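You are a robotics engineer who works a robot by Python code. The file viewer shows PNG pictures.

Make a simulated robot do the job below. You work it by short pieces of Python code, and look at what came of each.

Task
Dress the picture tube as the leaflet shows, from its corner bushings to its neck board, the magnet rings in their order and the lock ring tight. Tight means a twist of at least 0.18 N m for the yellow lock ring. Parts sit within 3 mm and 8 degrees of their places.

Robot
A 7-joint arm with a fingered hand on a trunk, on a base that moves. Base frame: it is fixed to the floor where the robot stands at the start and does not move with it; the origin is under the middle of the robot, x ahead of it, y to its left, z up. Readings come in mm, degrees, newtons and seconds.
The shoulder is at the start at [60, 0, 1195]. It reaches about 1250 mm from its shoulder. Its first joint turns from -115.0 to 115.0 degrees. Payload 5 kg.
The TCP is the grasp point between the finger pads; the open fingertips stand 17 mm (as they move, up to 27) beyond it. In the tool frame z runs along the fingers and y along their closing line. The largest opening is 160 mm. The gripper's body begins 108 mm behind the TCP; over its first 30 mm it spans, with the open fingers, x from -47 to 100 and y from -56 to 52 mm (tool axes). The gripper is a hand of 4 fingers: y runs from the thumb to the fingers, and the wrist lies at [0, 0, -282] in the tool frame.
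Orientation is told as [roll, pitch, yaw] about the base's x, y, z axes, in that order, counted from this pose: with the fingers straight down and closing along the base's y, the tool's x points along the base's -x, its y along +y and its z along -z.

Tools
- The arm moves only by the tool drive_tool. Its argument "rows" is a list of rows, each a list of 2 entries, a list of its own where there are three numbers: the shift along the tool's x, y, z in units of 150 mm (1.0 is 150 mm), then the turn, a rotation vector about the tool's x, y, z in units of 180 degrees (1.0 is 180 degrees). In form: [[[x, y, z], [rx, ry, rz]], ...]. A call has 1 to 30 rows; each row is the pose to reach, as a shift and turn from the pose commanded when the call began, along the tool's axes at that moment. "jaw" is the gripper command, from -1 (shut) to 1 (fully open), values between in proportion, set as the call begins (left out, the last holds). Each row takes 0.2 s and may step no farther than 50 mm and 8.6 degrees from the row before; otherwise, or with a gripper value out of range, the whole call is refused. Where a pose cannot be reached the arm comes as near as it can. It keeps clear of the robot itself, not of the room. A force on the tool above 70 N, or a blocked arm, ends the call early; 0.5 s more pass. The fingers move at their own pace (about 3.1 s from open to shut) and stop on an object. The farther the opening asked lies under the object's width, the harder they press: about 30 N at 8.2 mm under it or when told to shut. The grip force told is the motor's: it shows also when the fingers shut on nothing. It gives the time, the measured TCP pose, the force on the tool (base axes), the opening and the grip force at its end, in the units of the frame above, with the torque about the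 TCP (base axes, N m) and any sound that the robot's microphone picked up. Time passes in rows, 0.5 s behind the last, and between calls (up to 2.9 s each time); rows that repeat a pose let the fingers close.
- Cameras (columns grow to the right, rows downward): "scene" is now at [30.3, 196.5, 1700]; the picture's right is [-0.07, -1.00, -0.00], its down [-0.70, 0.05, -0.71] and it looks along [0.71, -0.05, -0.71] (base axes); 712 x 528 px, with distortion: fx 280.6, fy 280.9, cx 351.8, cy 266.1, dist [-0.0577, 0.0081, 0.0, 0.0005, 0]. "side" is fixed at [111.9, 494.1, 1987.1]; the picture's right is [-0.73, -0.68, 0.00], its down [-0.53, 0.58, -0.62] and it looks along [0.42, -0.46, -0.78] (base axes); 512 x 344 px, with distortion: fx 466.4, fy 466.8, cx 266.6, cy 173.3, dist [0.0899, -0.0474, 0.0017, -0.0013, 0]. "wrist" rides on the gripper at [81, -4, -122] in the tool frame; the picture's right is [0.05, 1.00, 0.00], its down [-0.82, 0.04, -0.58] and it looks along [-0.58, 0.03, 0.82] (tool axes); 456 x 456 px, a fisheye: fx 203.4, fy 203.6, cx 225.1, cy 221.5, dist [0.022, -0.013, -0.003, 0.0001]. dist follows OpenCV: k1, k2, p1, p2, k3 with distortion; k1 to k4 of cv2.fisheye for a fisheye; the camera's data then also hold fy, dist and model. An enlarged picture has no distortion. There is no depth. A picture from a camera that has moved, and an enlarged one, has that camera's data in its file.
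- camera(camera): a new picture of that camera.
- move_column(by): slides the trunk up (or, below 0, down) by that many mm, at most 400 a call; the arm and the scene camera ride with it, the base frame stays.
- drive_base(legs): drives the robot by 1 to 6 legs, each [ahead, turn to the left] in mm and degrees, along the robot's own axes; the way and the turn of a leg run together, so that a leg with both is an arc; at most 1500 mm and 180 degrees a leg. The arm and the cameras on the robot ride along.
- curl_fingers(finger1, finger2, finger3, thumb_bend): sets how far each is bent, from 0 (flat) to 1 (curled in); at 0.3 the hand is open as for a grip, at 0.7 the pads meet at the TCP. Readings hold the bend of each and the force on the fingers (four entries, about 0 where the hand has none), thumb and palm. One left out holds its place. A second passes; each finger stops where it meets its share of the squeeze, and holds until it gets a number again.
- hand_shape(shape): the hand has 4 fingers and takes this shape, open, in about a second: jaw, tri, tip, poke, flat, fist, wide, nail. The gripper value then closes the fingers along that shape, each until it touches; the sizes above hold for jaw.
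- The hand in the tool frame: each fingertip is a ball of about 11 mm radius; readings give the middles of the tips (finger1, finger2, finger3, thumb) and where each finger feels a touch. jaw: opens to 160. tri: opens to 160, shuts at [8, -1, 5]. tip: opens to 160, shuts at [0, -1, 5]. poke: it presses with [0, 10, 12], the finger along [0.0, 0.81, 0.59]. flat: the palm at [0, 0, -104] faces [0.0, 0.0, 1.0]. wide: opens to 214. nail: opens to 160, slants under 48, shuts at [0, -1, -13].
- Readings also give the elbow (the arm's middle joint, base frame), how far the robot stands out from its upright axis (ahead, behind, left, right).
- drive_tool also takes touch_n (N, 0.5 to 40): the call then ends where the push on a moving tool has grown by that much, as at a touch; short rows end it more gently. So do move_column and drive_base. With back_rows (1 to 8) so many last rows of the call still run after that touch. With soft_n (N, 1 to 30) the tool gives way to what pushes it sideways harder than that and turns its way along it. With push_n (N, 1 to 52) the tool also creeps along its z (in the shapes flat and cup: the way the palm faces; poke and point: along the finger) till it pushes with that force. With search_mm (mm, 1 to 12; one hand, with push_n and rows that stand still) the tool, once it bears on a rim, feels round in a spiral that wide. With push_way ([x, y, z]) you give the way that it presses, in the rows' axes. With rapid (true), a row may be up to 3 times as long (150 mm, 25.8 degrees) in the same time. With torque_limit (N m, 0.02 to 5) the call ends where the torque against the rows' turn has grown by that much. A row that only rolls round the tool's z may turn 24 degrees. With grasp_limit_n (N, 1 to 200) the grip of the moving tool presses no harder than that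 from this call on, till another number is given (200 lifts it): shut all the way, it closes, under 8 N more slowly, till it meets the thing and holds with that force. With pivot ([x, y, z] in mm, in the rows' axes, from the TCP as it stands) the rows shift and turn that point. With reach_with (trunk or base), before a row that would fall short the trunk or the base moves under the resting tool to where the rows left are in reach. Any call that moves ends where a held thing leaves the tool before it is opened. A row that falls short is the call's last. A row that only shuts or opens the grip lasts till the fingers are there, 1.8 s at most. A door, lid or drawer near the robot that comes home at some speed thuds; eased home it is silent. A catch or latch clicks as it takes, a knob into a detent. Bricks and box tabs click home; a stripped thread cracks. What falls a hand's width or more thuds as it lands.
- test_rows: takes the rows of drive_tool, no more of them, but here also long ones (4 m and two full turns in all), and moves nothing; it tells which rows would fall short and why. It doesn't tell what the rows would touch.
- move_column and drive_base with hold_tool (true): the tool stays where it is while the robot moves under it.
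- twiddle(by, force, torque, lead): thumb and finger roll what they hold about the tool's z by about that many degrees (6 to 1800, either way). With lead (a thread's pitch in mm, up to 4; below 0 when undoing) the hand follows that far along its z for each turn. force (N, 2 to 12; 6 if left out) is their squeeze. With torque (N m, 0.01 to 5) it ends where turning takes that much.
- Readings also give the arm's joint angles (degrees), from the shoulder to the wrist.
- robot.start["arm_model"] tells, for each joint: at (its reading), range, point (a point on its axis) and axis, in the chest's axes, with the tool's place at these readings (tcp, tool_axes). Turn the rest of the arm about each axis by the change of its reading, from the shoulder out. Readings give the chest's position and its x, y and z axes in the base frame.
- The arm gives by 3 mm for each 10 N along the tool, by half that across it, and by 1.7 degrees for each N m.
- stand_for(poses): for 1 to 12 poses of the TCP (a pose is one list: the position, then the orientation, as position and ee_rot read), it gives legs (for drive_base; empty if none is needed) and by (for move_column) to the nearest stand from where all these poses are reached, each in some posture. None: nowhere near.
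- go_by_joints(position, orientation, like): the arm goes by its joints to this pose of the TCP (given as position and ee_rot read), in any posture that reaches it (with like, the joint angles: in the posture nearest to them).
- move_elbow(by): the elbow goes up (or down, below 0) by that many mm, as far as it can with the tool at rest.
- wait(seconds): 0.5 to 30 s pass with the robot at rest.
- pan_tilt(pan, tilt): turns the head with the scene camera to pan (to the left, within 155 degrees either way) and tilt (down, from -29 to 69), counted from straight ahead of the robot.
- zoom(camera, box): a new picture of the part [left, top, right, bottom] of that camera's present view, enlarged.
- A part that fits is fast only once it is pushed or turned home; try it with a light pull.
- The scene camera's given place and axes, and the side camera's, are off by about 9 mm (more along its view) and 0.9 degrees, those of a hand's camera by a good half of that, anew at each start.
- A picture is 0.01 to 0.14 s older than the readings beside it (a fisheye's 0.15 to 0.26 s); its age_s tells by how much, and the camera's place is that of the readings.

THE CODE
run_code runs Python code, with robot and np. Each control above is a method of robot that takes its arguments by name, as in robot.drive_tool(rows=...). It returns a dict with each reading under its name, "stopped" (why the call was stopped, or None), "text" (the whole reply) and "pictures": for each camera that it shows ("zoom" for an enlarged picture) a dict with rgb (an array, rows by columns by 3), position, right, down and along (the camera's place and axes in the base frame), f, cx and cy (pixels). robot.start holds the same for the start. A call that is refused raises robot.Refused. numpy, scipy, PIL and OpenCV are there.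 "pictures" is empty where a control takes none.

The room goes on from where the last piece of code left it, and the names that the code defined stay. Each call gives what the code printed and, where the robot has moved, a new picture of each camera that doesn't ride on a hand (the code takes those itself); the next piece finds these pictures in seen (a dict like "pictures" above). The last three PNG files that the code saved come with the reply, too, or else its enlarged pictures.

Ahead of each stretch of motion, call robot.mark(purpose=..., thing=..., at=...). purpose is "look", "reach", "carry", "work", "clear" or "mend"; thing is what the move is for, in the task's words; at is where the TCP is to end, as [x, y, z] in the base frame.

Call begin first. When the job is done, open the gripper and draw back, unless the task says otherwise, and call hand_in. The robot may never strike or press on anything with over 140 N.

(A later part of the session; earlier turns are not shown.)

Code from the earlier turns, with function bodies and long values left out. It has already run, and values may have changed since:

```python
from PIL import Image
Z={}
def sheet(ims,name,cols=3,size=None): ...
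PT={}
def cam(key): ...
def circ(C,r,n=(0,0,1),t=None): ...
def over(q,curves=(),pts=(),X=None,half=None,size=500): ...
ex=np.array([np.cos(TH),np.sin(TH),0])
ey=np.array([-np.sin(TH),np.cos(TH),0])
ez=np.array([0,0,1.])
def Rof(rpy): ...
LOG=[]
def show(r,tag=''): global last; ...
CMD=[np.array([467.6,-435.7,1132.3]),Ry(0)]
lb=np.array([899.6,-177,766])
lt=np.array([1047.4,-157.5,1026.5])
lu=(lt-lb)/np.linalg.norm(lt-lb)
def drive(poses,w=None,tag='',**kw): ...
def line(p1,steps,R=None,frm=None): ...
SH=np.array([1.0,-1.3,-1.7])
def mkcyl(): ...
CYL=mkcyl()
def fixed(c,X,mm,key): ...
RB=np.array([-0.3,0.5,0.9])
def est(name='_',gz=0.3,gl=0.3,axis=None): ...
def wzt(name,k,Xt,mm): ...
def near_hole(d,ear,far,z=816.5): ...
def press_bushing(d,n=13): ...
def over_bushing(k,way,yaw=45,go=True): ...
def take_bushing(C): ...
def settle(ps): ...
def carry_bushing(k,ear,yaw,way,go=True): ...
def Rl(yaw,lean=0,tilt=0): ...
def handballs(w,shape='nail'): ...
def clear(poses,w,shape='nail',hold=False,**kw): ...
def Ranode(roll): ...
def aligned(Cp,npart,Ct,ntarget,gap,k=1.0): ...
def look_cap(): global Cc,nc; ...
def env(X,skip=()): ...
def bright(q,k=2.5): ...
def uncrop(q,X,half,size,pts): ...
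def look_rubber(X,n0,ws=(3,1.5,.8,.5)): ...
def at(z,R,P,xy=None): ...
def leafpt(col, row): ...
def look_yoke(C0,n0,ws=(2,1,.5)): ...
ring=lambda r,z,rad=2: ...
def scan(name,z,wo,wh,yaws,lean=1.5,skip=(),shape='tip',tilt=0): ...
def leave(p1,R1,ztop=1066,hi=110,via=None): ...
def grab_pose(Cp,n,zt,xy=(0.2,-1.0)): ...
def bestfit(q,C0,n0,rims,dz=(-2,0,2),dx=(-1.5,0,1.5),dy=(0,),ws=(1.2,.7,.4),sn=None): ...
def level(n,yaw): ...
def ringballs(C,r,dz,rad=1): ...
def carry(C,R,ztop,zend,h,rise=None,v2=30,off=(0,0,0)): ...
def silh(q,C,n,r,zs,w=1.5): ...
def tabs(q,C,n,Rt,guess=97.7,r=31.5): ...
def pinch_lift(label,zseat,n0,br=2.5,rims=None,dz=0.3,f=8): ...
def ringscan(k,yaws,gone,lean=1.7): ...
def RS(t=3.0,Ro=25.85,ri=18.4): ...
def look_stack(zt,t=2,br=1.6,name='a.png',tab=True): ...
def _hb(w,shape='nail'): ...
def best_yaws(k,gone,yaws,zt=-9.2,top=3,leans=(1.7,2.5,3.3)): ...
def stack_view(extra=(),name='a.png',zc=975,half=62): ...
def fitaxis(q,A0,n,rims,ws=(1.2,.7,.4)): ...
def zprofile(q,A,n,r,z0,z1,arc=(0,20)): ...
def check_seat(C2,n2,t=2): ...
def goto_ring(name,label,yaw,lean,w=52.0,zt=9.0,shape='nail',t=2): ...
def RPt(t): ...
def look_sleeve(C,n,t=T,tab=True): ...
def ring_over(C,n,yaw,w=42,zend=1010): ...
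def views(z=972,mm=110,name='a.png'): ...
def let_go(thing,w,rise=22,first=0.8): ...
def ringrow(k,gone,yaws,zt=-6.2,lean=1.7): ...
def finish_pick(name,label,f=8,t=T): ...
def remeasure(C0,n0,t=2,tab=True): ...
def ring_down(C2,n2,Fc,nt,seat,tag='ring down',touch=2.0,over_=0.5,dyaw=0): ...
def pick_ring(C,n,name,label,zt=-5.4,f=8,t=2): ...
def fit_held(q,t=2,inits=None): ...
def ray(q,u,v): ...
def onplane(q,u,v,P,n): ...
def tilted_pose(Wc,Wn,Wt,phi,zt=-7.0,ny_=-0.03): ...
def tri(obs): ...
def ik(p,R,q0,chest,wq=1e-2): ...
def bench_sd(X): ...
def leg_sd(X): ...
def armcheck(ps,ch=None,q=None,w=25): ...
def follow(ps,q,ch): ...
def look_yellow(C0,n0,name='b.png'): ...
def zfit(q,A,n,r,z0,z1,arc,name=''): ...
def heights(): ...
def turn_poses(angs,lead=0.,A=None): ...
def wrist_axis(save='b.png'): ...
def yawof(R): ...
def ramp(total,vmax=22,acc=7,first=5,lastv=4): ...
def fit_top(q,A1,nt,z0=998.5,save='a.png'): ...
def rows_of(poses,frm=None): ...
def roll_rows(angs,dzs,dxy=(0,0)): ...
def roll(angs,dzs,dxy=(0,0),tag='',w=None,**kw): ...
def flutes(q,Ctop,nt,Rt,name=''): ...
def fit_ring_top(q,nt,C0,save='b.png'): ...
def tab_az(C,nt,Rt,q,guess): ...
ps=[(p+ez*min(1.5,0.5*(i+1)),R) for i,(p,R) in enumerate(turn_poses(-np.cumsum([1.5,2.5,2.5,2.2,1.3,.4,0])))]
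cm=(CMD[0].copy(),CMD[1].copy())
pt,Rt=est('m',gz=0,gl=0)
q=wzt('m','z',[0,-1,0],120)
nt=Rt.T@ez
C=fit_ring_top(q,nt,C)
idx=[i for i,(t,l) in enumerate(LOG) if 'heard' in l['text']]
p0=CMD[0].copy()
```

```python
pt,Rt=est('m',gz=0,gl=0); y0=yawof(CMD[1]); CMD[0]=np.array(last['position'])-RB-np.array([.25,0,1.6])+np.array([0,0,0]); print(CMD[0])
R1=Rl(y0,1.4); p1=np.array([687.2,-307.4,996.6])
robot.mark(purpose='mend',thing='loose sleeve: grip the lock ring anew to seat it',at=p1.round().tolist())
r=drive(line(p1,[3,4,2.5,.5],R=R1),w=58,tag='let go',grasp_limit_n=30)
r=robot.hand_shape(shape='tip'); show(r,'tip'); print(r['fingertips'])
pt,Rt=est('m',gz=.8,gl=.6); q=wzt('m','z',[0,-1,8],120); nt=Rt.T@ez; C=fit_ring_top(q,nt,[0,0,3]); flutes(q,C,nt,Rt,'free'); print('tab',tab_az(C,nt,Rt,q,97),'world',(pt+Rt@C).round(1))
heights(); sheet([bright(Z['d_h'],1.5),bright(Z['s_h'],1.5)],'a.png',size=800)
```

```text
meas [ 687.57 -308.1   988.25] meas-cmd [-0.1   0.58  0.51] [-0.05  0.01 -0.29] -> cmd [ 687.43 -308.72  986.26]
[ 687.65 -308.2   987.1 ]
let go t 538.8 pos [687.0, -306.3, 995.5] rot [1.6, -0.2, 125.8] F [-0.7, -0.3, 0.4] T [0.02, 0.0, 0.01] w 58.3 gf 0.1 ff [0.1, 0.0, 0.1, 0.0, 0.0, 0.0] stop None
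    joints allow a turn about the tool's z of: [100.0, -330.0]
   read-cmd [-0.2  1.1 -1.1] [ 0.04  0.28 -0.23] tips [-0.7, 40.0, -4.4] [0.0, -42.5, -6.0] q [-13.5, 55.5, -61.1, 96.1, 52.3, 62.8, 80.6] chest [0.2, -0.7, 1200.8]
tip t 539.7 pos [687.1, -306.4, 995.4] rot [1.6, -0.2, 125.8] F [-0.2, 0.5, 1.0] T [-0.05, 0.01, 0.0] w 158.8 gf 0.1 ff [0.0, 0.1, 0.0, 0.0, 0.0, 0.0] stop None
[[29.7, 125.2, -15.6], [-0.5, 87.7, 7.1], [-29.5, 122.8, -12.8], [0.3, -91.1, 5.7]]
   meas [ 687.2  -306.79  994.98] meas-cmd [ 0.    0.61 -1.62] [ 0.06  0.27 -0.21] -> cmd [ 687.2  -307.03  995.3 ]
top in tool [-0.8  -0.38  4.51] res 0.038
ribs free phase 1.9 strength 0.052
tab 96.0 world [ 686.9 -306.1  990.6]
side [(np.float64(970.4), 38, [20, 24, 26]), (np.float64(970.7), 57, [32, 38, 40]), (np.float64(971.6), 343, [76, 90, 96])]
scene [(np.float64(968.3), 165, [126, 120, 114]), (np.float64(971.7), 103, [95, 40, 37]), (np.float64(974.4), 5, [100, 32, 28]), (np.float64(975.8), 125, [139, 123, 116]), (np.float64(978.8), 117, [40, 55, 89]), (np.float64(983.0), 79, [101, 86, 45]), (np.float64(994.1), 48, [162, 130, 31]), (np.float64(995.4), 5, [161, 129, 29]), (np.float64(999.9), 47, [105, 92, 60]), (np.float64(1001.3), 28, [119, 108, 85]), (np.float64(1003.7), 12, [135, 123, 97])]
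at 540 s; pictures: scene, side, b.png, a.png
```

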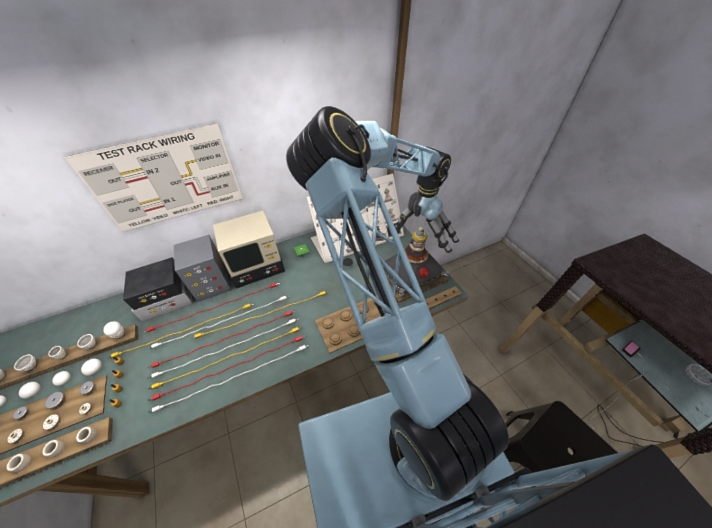

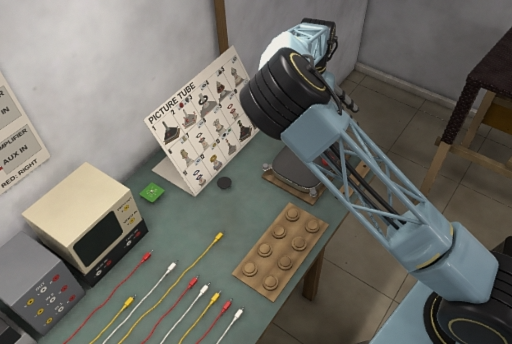

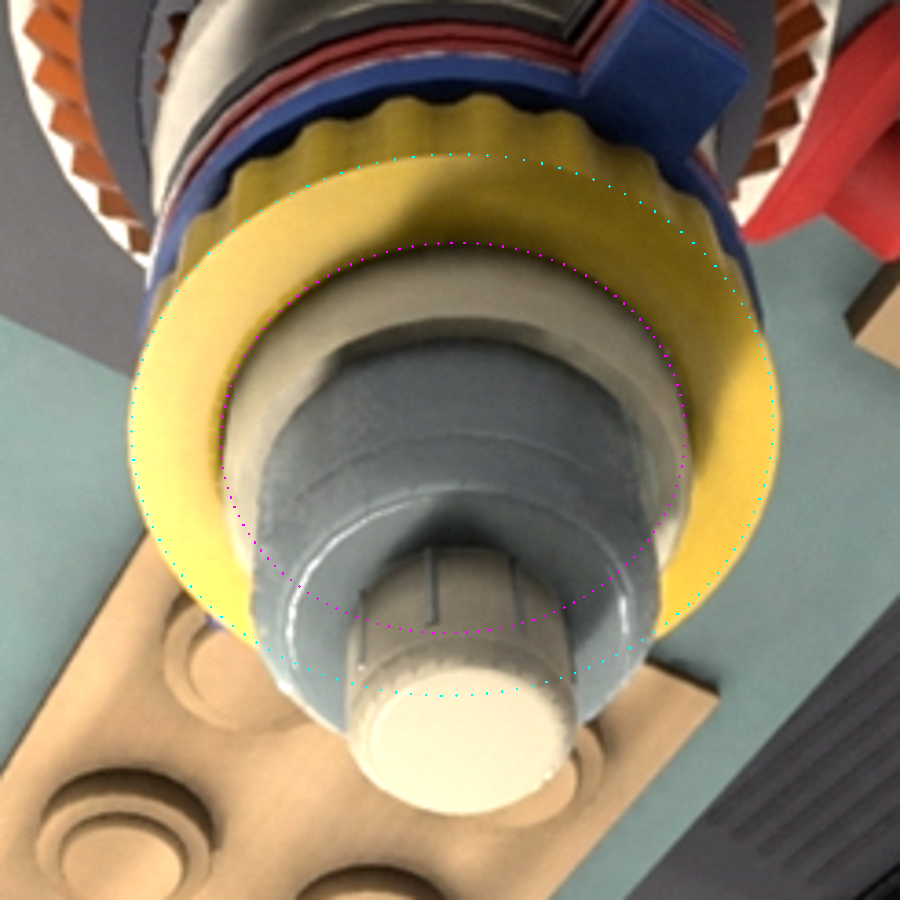

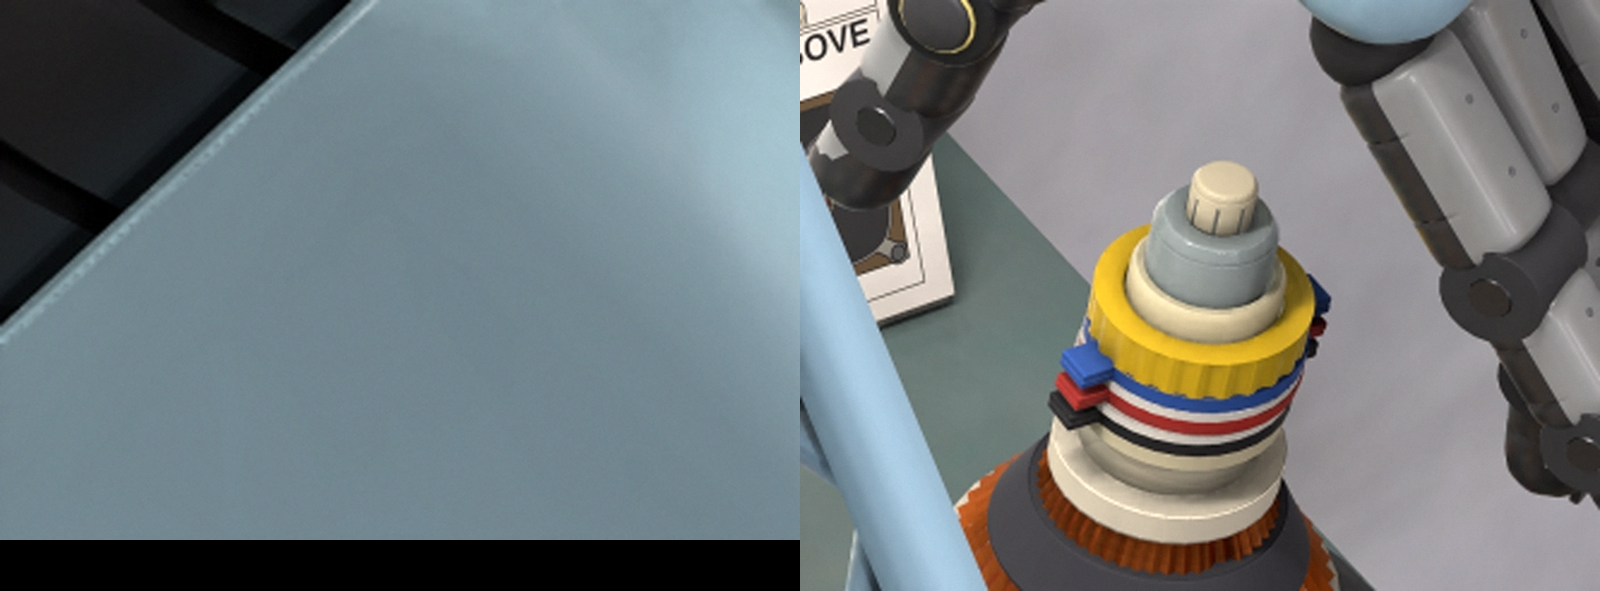

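```python
RF=[(25.6,0,(0,140)),(18.55,0,(0,95))]
C,n=bestfit(q,[0,0,2.5],nt,RF,dz=(-1.5,0,1.5),dx=(-.7,.7),dy=(-.5,.5),ws=(.8,.5,.3),sn=.3); print('world',(pt+Rt@C).round(1),'tab',tab_az(C,nt,Rt,q,97))
over(bright(q,1.5),[circ(C,25.6,n),circ(C,18.55,n)],[],C,36,900).save('a.png')
d=grab_pose(C,n,3.0,(0.0,-1.0)); print(d); assert np.linalg.norm(d)<3.5
p1=CMD[0]+d
r=drive([(CMD[0]+d*.6,CMD[1])]+[(p1,CMD[1])]*13,tag='pinch',jaw=-1,grasp_limit_n=11)
pt,Rt=est('m',gz=.2,gl=.2); q=wzt('m','z',[0,-1,8],120); nt=Rt.T@ez; C=fit_ring_top(q,nt,[0,-1,3]); print('tab',tab_az(C,nt,Rt,q,97))
```

```text
fit [ 0.43 -0.18  2.2 ] [-0.004  0.036 -0.999] res 0.059 found 0.88
world [ 687.5 -307.2  992.9] tab 96.5
[-0.3942 -0.8206  0.8185]
pinch t 548.1 pos [685.6, -306.0, 996.1] rot [1.6, -0.2, 125.7] F [-0.5, -0.8, 0.1] T [-0.03, 0.02, 0.01] w 40.7 gf 10.7 ff [0.0, 9.3, 0.0, 0.0, 8.8, 0.0] stop None
    mean force: [-0.86, -0.38, 2.74]
    touch: [-, [0.2, 22.6, 5.5], -, [0.0, -27.4, 3.3]]
    joints allow a turn about the tool's z of: [100.0, -330.0]
    heard: snap
   read-cmd [-1.2  1.9 -0. ] [ 0.03  0.22 -0.29] tips [0.5, 27.0, 5.9] [-0.3, -33.8, 2.9] q [-13.5, 55.3, -61.1, 96.2, 52.2, 62.8, 80.6] chest [0.1, -0.7, 1200.8]
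   meas [ 685.88 -307.2   995.61] meas-cmd [-0.93  0.65 -0.51] [ 0.04  0.22 -0.24] -> cmd [ 686.62 -307.72  996.02]
top in tool [ 0.54 -2.09  3.13] res 0.038
tab 99.3
at 548 s; pictures: scene, side, a.png, b.png
```

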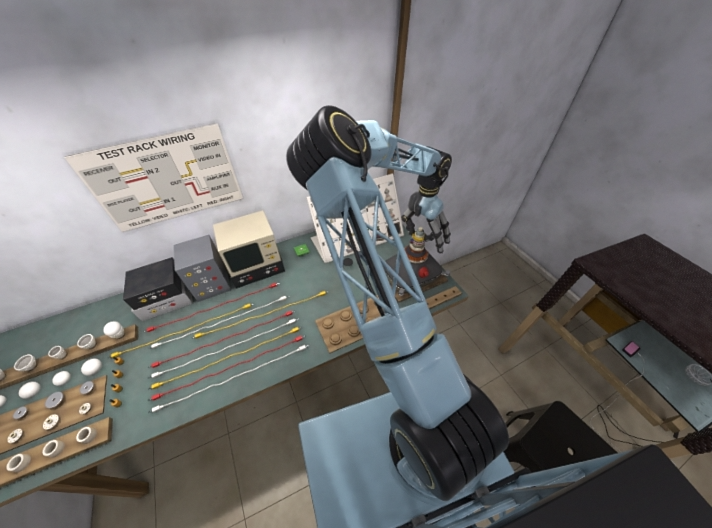

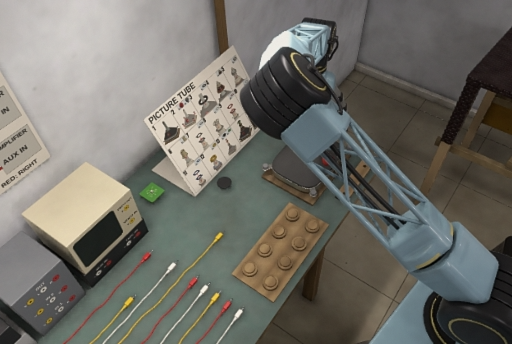

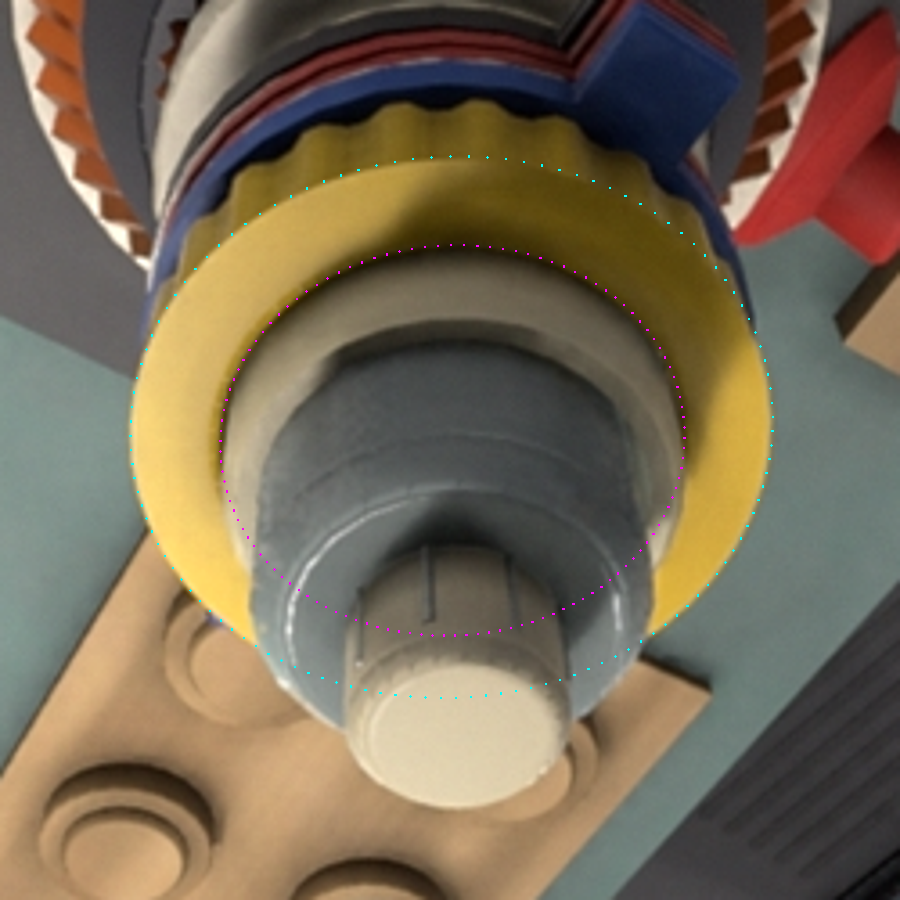

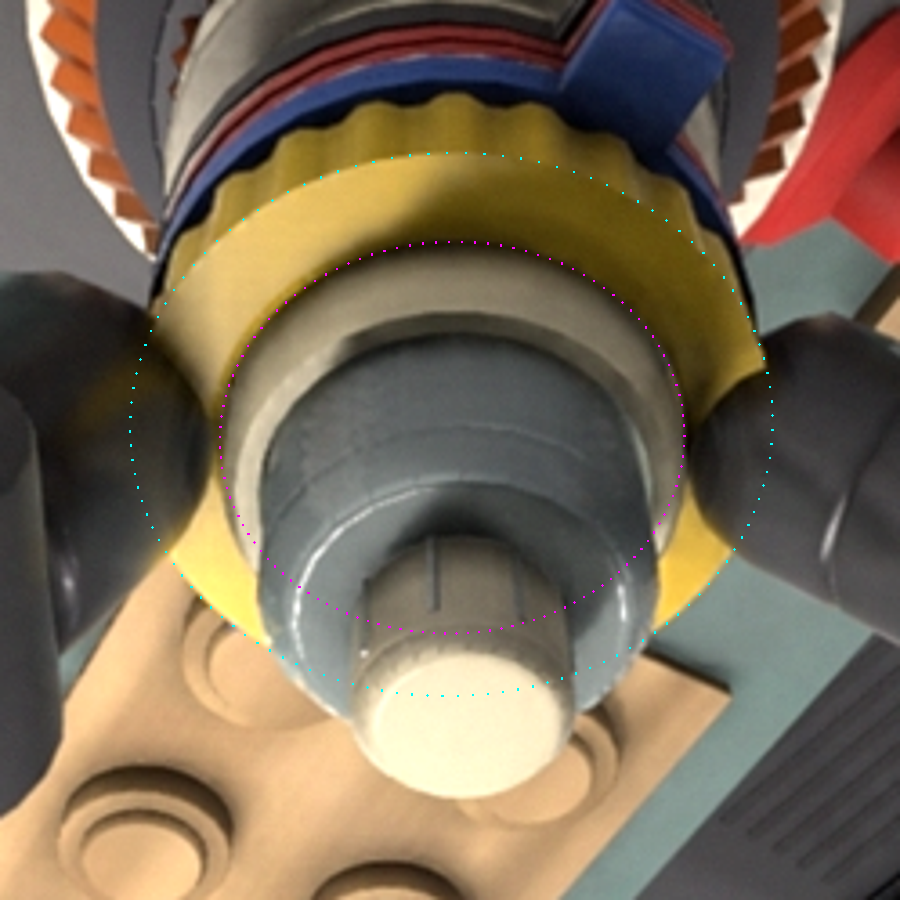

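```python
ph0=flutes(q,C,nt,Rt,'start'); AXW=CMD[0]+CMD[1]@np.array([0.3,-2.0,3.1]); print(AXW)
def ring_state(tag):
    global q,nt,Rt,C,pt
    cm=(CMD[0].copy(),CMD[1].copy()); pt,Rt=est('m',gz=0,gl=0); CMD[0],CMD[1]=cm
    q=wzt('m','z',[0,-1,8],120); nt=Rt.T@ez; C=fit_ring_top(q,nt,C); ph=flutes(q,C,nt,Rt,tag); print('tab',tab_az(C,nt,Rt,q,97)); return ph
robot.mark(purpose='work',thing='yellow lock ring',at=CMD[0].round().tolist())
ps=turn_poses(list(np.cumsum([1.0]+[1.8]*13))+[24.4,24.4])
r=drive(ps,tag='tighten',torque_limit=0.25,grasp_limit_n=9)
ph=ring_state('after')
```

```text
ribs start phase 7.1 strength 0.056
[ 688.3498 -306.8375  992.8674]
tighten t 549.9 pos [685.4, -306.2, 995.6] rot [1.6, -0.3, 118.2] F [-0.2, -0.2, 0.5] T [0.01, 0.03, 0.19] w 40.7 gf 8.9 ff [0.0, 8.6, 0.0, 0.0, 7.8, 0.0] stop stopped in row 6: the torque grew by the amount asked; the commanded pose is now the measured one
    touch: [-, [-0.2, 21.5, 5.9], -, [0.9, -27.3, 2.9]]
    joints allow a turn about the tool's z of: [90.0, -340.0]
    stopped in row 6: the torque grew by the amount asked; the commanded pose is now the measured one
   read-cmd [-1.   0.7 -0.4] [ 0.17  0.2  16.66] tips [0.5, 27.0, 5.9] [-0.3, -33.8, 2.9] q [-13.8, 56.1, -62.0, 96.1, 53.2, 63.7, 87.5] chest [0.1, -0.8, 1200.8]
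   meas [ 685.7  -306.86  994.85] meas-cmd [-0.71  0.07 -1.17] [ 0.15  0.17 16.64] -> cmd [ 686.41 -306.93  996.02]
top in tool [ 0.54 -2.29  1.74] res 0.036
ribs after phase 4.7 strength 0.056
tab 98.5
at 550 s; pictures: scene, side, b.png
```

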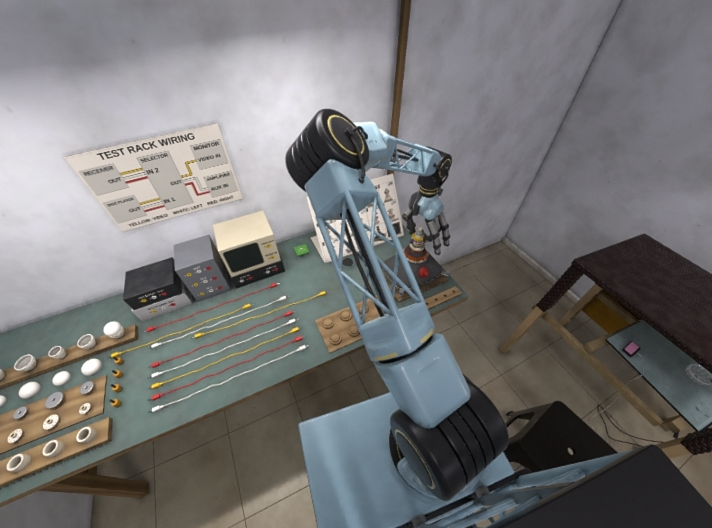

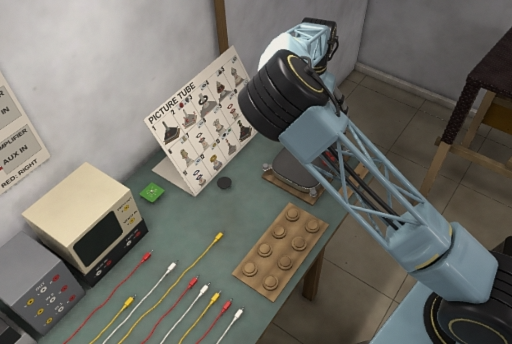

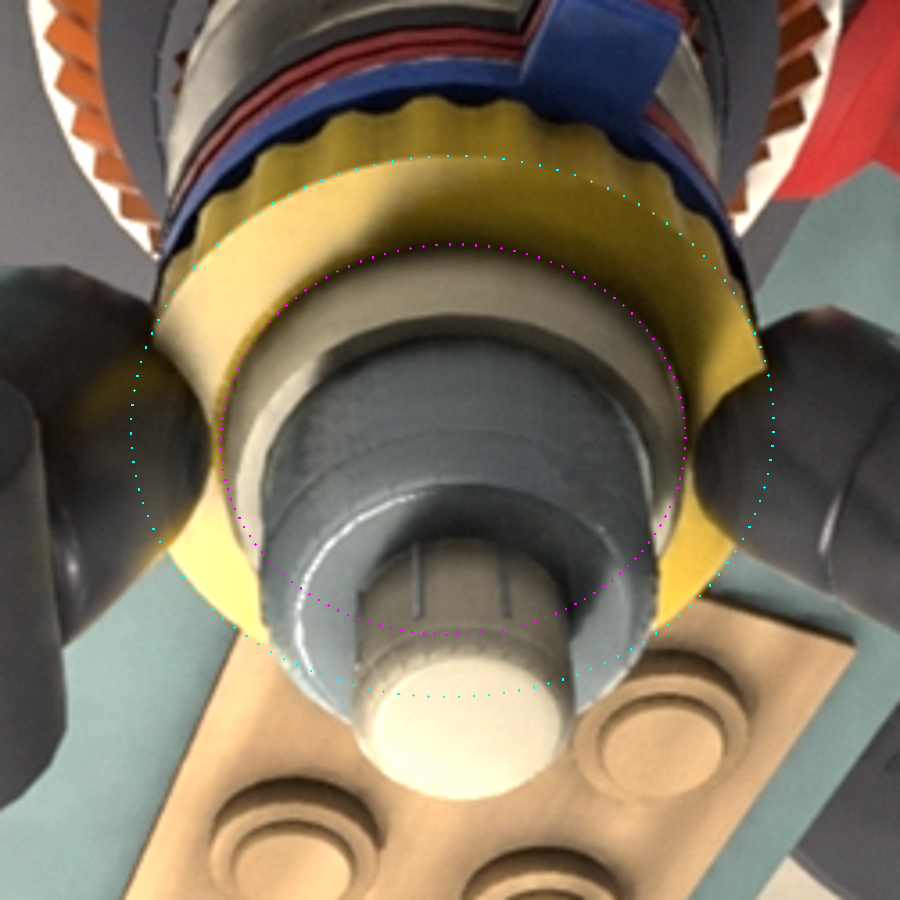

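```python
CMD[0]=pt.copy(); CMD[1]=Rof(last['ee_rot']); AXW=CMD[0]+CMD[1]@np.array([0.3,-2.1,2.5])
ps=turn_poses([.6,1.2,1.8,2.4,3.0,3.5,3.5,3.5])
r=drive(ps,tag='tighten',torque_limit=0.13)
ph=ring_state('after')
```

```text
tighten t 552.4 pos [685.6, -306.4, 996.3] rot [1.6, -0.1, 114.8] F [0.1, -0.7, 0.6] T [-0.03, 0.02, 0.27] w 38.1 gf 9.2 ff [0.0, 8.4, 0.0, 0.0, 7.9, 0.0] stop None
    mean force: [-0.31, -0.1, 0.22]
    touch: [-, [-0.2, 22.9, 6.2], -, [1.3, -27.3, 4.2]]
    joints allow a turn about the tool's z of: [90.0, -350.0]
   read-cmd [-0.4  0.4  0.9] [-0.18 -0.08  0.1 ] tips [0.5, 27.0, 5.9] [-0.8, -33.9, 3.7] q [-14.0, 56.4, -62.5, 96.0, 53.6, 64.1, 90.7] chest [0.1, -0.8, 1200.8]
   meas [ 686.03 -307.62  995.96] meas-cmd [ 0.01 -0.84  0.53] [-0.14 -0.07  0.16] -> cmd [ 686.01 -306.78  995.43]
top in tool [ 0.37 -2.24  1.89] res 0.033
ribs after phase 2.9 strength 0.057
tab 98.2
at 552 s; pictures: scene, side, b.png
```

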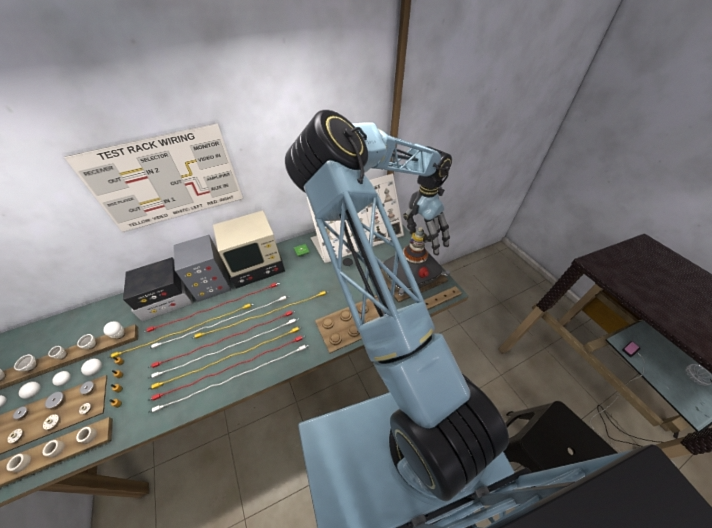

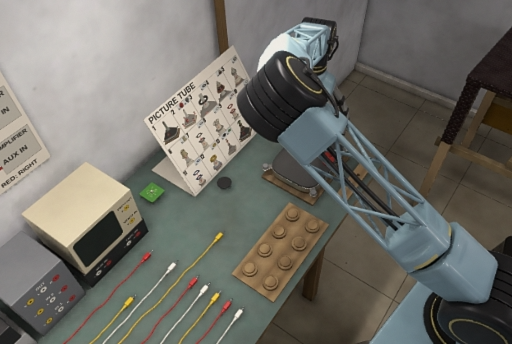

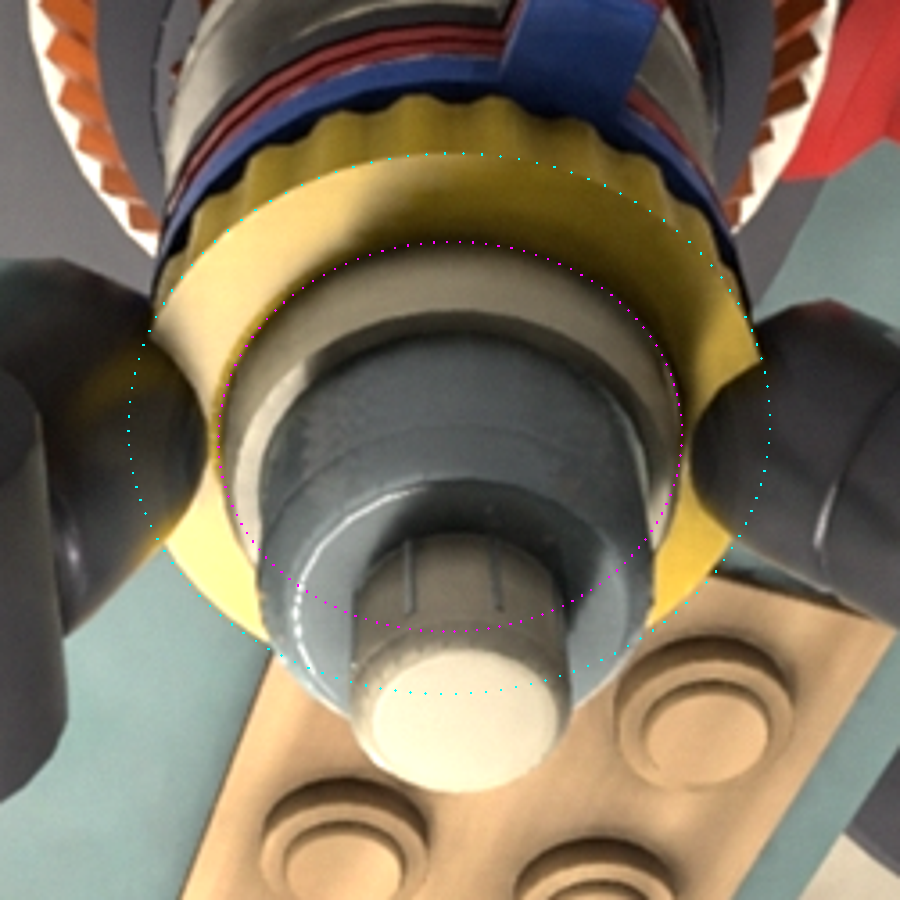

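```python
robot.mark(purpose='clear',thing='yellow lock ring',at=CMD[0].round().tolist())
r=robot.hand_shape(shape='nail'); show(r,'let go')
CYL['seat_yellow']=(PT['neck top'],26.2,983,995)
pt,Rt=est('m',gz=.5,gl=.5); q=wzt('m','z',[0,-1,8],120); nt=Rt.T@ez
C,n=bestfit(q,[0,-2,2],nt,RF,dz=(-1.5,0,1.5),dx=(-.7,.7),dy=(-.5,.5),ws=(.8,.5,.3),sn=.3); flutes(q,C,nt,Rt,'free'); print('world',(pt+Rt@C).round(1),'tab',tab_az(C,nt,Rt,q,97)); heights()
print(SH,lb,lt,lu)
def boxedges(c,A,h):
    out=[]; A=np.array(A)
    for i in range(3):
        j,k=[x for x in range(3) if x!=i]
        for a in(-1,1):
            for b in(-1,1): out.append(c+np.outer(np.linspace(-1,1,40)*h[i],A[i])+a*h[j]*A[j]+b*h[k]*A[k])
    return np.concatenate(out)
E=[boxedges((lb+lt)/2+SH,[lu,ey,np.cross(lu,ey)],[152,210,2]),boxedges(np.array([879,213,873])+ex*82+ey*100+SH,[ex,ey,ez],[84,103,113])]
ims=[]
for c,k in(('side','d_g'),('scene','s_g')):
    fixed(c,[960,130,880],420,k); ims.append(over(bright(cam(k),1.2),E,size=900))
sheet(ims,'a.png')
```

```text
let go t 553.3 pos [685.8, -306.3, 996.1] rot [1.6, -0.2, 114.4] F [-0.8, 0.3, -1.1] T [0.0, -0.02, 0.02] w 159.6 gf 0.1 ff [0.0, 0.0, 0.0, 0.0, 0.1, 0.0] stop None
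   meas [ 686.43 -307.18  996.09] meas-cmd [ 0.42 -0.4   0.65] [-0.08 -0.04 -0.26] -> cmd [ 686.22 -306.98  995.76]
fit [-0.17 -2.09  3.1 ] [-0.004  0.027 -1.   ] res 0.026 found 0.62
ribs free phase 3.2 strength 0.065
world [ 688.1 -306.1  992.8] tab 98.2
side [(np.float64(970.6), 56, [28, 33, 35]), (np.float64(970.9), 56, [41, 48, 52]), (np.float64(971.6), 339, [75, 89, 95])]
scene [(np.float64(969.0), 163, [129, 123, 117]), (np.float64(972.2), 107, [94, 41, 37]), (np.float64(974.2), 4, [100, 28, 24]), (np.float64(974.8), 5, [98, 30, 27]), (np.float64(976.2), 127, [135, 120, 113]), (np.float64(979.3), 118, [39, 52, 86]), (np.float64(983.9), 74, [99, 85, 41]), (np.float64(993.4), 4, [121, 96, 17]), (np.float64(994.7), 50, [157, 127, 30]), (np.float64(996.1), 4, [159, 127, 29]), (np.float64(996.4), 4, [158, 126, 29]), (np.float64(998.1), 8, [148, 118, 26]), (np.float64(998.5), 8, [145, 116, 25]), (np.float64(1000.6), 46, [101, 88, 58]), (np.float64(1001.8), 27, [112, 102, 80])]
[ 1.  -1.3 -1.7] [ 899.6 -177.   766. ] [1047.4 -157.5 1026.5] [0.4924 0.065  0.8679]
at 553 s; pictures: scene, side, a.png
```

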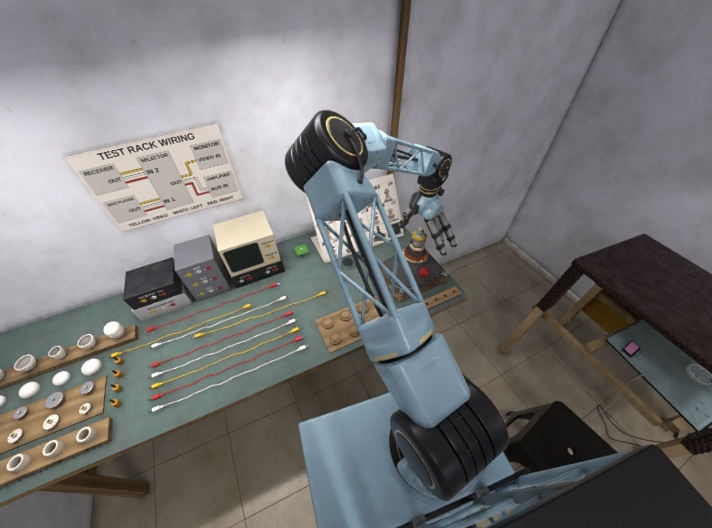

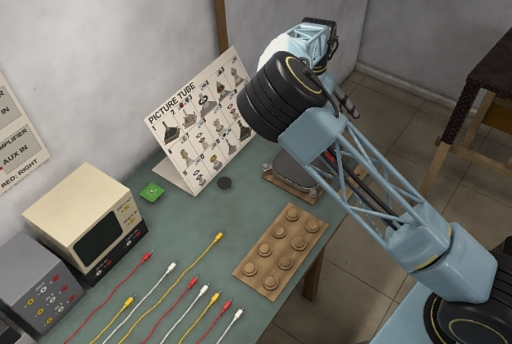

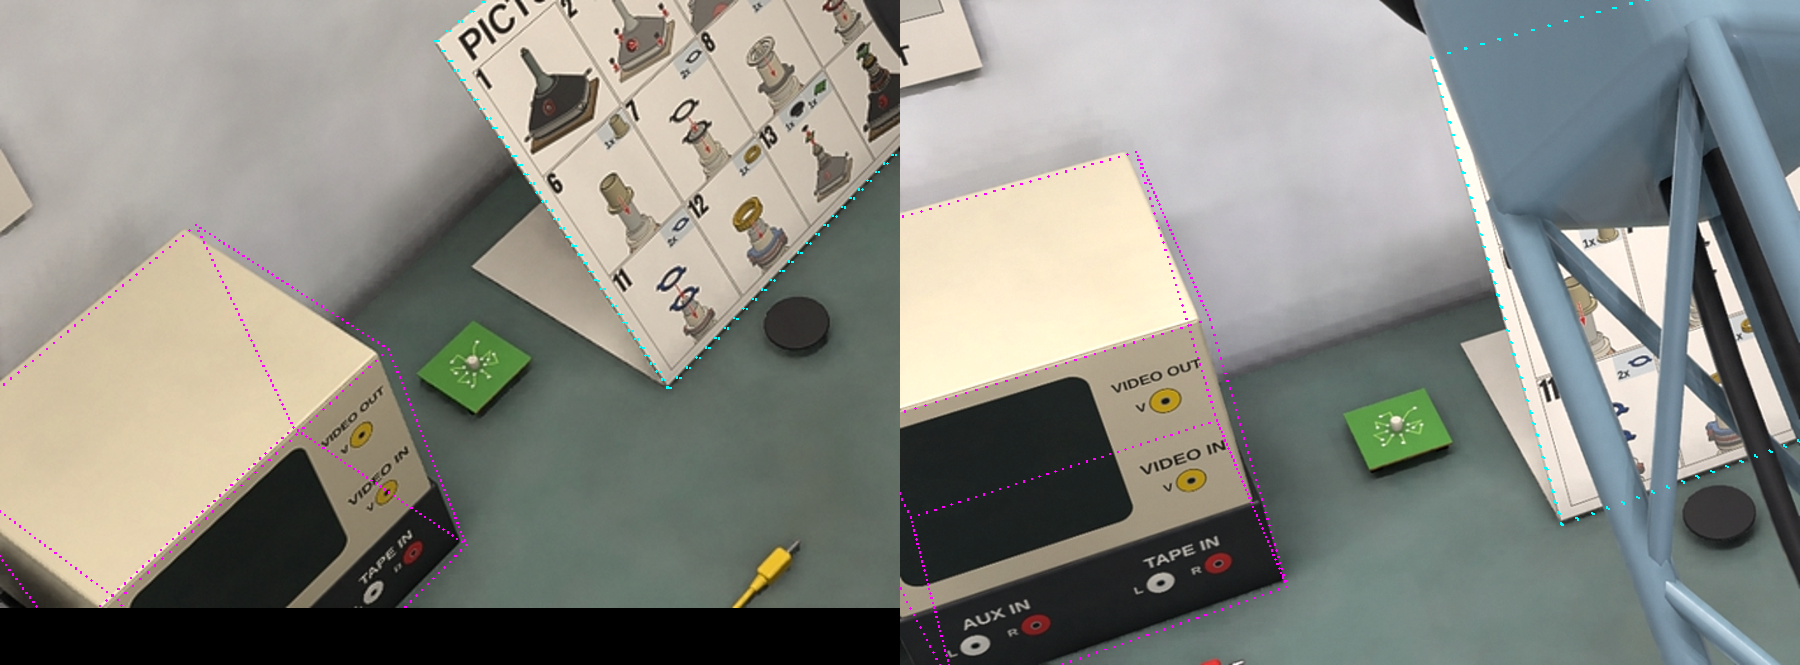

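```python
fixed('side',PT['board'],85,'d_b'); fixed('scene',PT['board'],70,'s_b')
sheet([bright(Z['d_b'],1.6),bright(Z['s_b'],1.6)],'a.png',size=900)
print(Z['d_b']['rgb'].shape,Z['s_b']['rgb'].shape)
ims=[]
for k,box in(('wr_l32',(170,270,270,370)),('wr_l22',(0,290,100,390)),('wr_l22',(170,215,260,305)),('wr_l42',(160,150,270,260))):
    ims.append(Image.fromarray(bright(Z[k],1.4)['rgb']).crop(box).resize((450,450),Image.BICUBIC))
sheet(ims,'b.png',cols=4)
```

```text
(346, 512, 3) (526, 712, 3)
at 553 s; pictures: a.png, b.png
```

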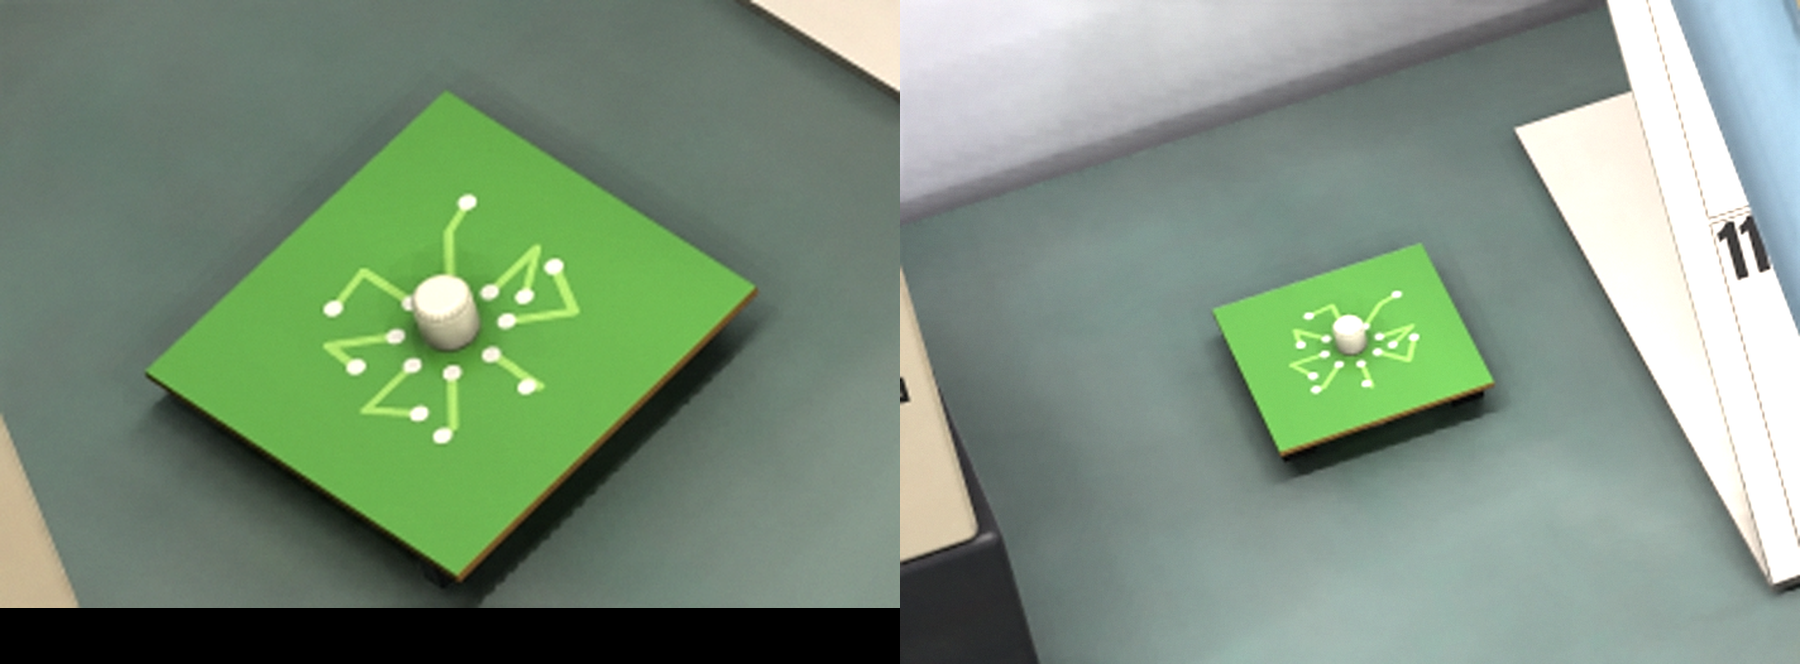

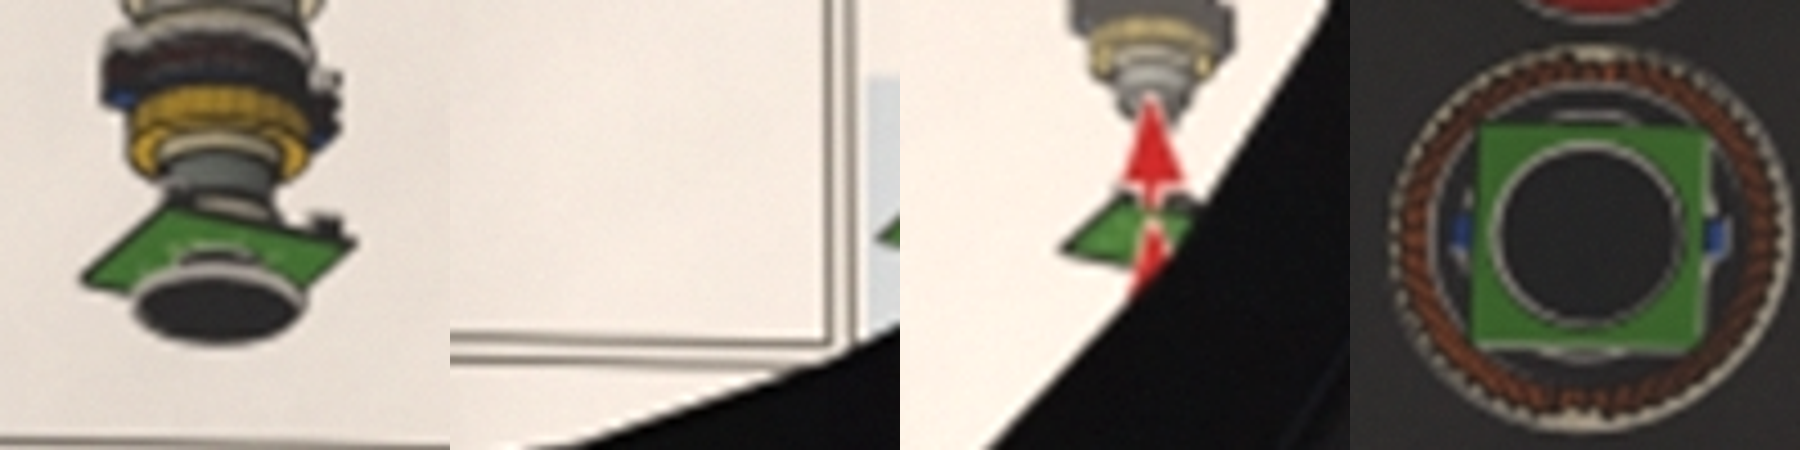

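```python
qd,qs_=cam('d_b'),cam('s_b'); kd,ks=512/900,712/900
pairs=[((447,91),(1422,243)),((756,287),(1493,381)),((459,573),(1282,451)),((146,373),(1214,309)),((443,297),(1348,326))]
P=[]
for a,b in pairs:
    X,e=tri([(qd,a[0]*kd-.5,a[1]*kd-.5),(qs_,(b[0]-900)*ks-.5,b[1]*ks-.5)]); P.append(X); print(X,e)
B=np.array([onplane(qd,a[0]*kd-.5,a[1]*kd-.5,np.array([0,0,773.]),ez) for a,b in pairs[:4]]); print(B.round(1),B.mean(0).round(1))
for i in range(4): d=B[(i+1)%4]-B[i]; print(np.linalg.norm(d).round(1),(np.degrees(np.arctan2(d[1],d[0]))%90).round(1))
BC=B.mean(0); print('peg top z',[ (z,np.round(onplane(qd,443*kd-.5,297*kd-.5,np.array([0,0,z]),ez)[:2]-BC[:2],1)) for z in(779,780,781,782)])
for yaw in (92,97.7,103):
  R=Rl(yaw)
  for z in range(771,990,20):
    row=[]
    for dy in range(0,75,5):
        for dx in (0,-20,-40):
            c=clear((np.array([*BC[:2],z])+ey*dy+ex*dx,R),20,'nail',skip=['table','board'],n=1)[0]; row.append((c[0],dy,dx,c[1],c[2]))
    print(yaw,z,'centre',row[0][0],'best at dx0',max([x for x in row if x[2]==0]),'best',max(row))
```

```text
[1013.7   89.7  773.6] [0.3, 0.3]
[955.5  82.7 774.8] [0.3, 0.3]
[949.1 139.4 773.6] [0.3, 0.3]
[1006.9  147.   772.9] [0.5, 0.5]
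[980.6 114.9 781.6] [0.1, 0.1]
[[1013.9   89.8  773. ]
 [ 956.5   82.4  773. ]
 [ 949.2  139.4  773. ]
 [1006.3  147.4  773. ]] [981.5 114.8 773. ]
57.9 7.4
57.5 7.3
57.7 8.0
58.2 7.5
peg top z [(779, array([ 0.8, -0.6])), (780, array([ 0.1, -0.3])), (781, array([-0.6,  0. ])), (782, array([-1.3,  0.3]))]
92 771 centre 8.3 best at dx0 (11.3, 30, 0, 'cam', 'leaflet') best (11.3, 30, 0, 'cam', 'leaflet')
92 791 centre -1.6 best at dx0 (7.9, 35, 0, 'cam', 'leaflet') best (7.9, 35, 0, 'cam', 'leaflet')
92 811 centre -11.5 best at dx0 (5.9, 35, 0, 'cam', 'leaflet') best (5.9, 35, 0, 'cam', 'leaflet')
92 831 centre -11.7 best at dx0 (5.0, 35, 0, 'cam', 'leaflet') best (8.7, 30, -40, 'cam', 'leaflet')
92 851 centre -11.1 best at dx0 (8.9, 40, 0, 'cam', 'leaflet') best (17.7, 30, -40, 'wrist', 'monitor')
92 871 centre -9.7 best at dx0 (9.4, 45, 0, 'palm', 'monitor') best (26.6, 25, -40, 'cam', 'leaflet')
92 891 centre 0.3 best at dx0 (12.1, 40, 0, 'cam', 'leaflet') best (36.3, 20, -40, 'cam', 'leaflet')
92 911 centre 10.2 best at dx0 (16.0, 40, 0, 'idle', 'monitor') best (41.0, 20, -40, 'idle', 'monitor')
92 931 centre 21.0 best at dx0 (23.3, 30, 0, 'cam', 'leaflet') best (44.8, 20, -40, 'idle', 'monitor')
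92 951 centre 27.8 best at dx0 (27.8, 25, 0, 'fingers', 'wall') best (52.1, 15, -40, 'palm', 'leaflet')
92 971 centre 27.8 best at dx0 (27.8, 30, 0, 'fingers', 'wall') best (63.0, 15, -40, 'fingers', 'leaflet')
97.7 771 centre 16.1 best at dx0 (16.5, 25, 0, 'cam', 'leaflet') best (16.5, 25, 0, 'cam', 'leaflet')
97.7 791 centre 6.1 best at dx0 (8.9, 30, 0, 'cam', 'leaflet') best (8.9, 30, 0, 'cam', 'leaflet')
97.7 811 centre -3.8 best at dx0 (6.1, 35, 0, 'cam', 'leaflet') best (6.1, 35, 0, 'cam', 'leaflet')
97.7 831 centre -10.2 best at dx0 (4.8, 35, 0, 'cam', 'leaflet') best (7.2, 35, -40, 'cam', 'leaflet')
97.7 851 centre -8.8 best at dx0 (9.6, 40, 0, 'wrist', 'monitor') best (13.4, 35, -40, 'wrist', 'monitor')
97.7 871 centre -7.8 best at dx0 (13.7, 45, 0, 'palm', 'monitor') best (22.1, 35, -40, 'cam', 'leaflet')
97.7 891 centre -6.3 best at dx0 (15.2, 50, 0, 'idle', 'monitor') best (29.7, 30, -40, 'cam', 'leaflet')
97.7 911 centre 3.7 best at dx0 (18.3, 45, 0, 'cam', 'leaflet') best (38.6, 25, -40, 'cam', 'leaflet')
97.7 931 centre 16.0 best at dx0 (22.7, 40, 0, 'cam', 'leaflet') best (48.3, 20, -40, 'cam', 'leaflet')
97.7 951 centre 27.5 best at dx0 (27.5, 35, 0, 'fingers', 'wall') best (57.5, 20, -40, 'palm', 'leaflet')
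97.7 971 centre 27.5 best at dx0 (27.5, 45, 0, 'fingers', 'wall') best (67.5, 20, -40, 'fingers', 'wall')
103 771 centre 17.8 best at dx0 (23.3, 15, 0, 'cam', 'leaflet') best (23.3, 15, 0, 'cam', 'leaflet')
103 791 centre 12.2 best at dx0 (13.8, 25, 0, 'cam', 'leaflet') best (13.8, 25, 0, 'cam', 'leaflet')
103 811 centre 2.2 best at dx0 (7.9, 35, 0, 'wrist', 'monitor') best (7.9, 35, 0, 'wrist', 'monitor')
103 831 centre -7.7 best at dx0 (5.1, 35, 0, 'cam', 'leaflet') best (6.6, 35, -40, 'cam', 'leaflet')
103 851 centre -9.2 best at dx0 (9.7, 40, 0, 'cam', 'leaflet') best (10.1, 35, -40, 'cam', 'leaflet')
103 871 centre -10.3 best at dx0 (10.0, 40, 0, 'cam', 'leaflet') best (17.0, 35, -40, 'cam', 'leaflet')
103 891 centre -11.8 best at dx0 (16.5, 45, 0, 'cam', 'leaflet') best (25.4, 35, -40, 'cam', 'leaflet')
103 911 centre -3.5 best at dx0 (21.7, 50, 0, 'idle', 'monitor') best (34.4, 35, -40, 'cam', 'leaflet')
103 931 centre 12.3 best at dx0 (24.6, 45, 0, 'cam', 'leaflet') best (43.8, 35, -40, 'cam', 'leaflet')
103 951 centre 27.8 best at dx0 (27.8, 45, 0, 'fingers', 'wall') best (53.4, 30, -40, 'cam', 'leaflet')
103 971 centre 27.8 best at dx0 (27.8, 55, 0, 'fingers', 'wall') best (67.1, 20, -40, 'cam', 'leaflet')
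at 553 s; pictures: none, as the robot has not moved
```

```python
qd,qs_=cam('d_g'),cam('s_g')
for nm,a,b in(('top front',(378,353),(1198,320)),('top back',(187,229),(1130,153)),('low top front',(434,482),(1259,501)),('low foot',(460,541),(1283,580)),('leaf top',(435,41),(1431,58)),('leaf foot',(667,386),(1561,521))):
    X,e=tri([(qd,a[0]*kd-.5,a[1]*kd-.5),(qs_,(b[0]-900)*ks-.5,b[1]*ks-.5)]); print(nm,X,e,'rel board ex,ey',((X-BC)@ex).round(1),((X-BC)@ey).round(1))
```

```text
top front [880.8 214.5 984. ] [0.3, 0.3] rel board ex,ey -86.4 112.3
top back [1050.   235.2  980.7] [0.4, 0.4] rel board ex,ey 84.0 110.2
low top front [885.4 210.5 832.2] [0.3, 0.3] rel board ex,ey -82.4 107.8
low foot [882.6 209.9 760.9] [0.1, 0.1] rel board ex,ey -85.2 107.5
leaf top [1023.6   49.5 1024.8] [0.0, 0.0] rel board ex,ey 33.0 -70.3
leaf foot [873.1  29.9 764. ] [0.2, 0.2] rel board ex,ey -118.8 -69.6
at 553 s; pictures: none, as the robot has not moved
```

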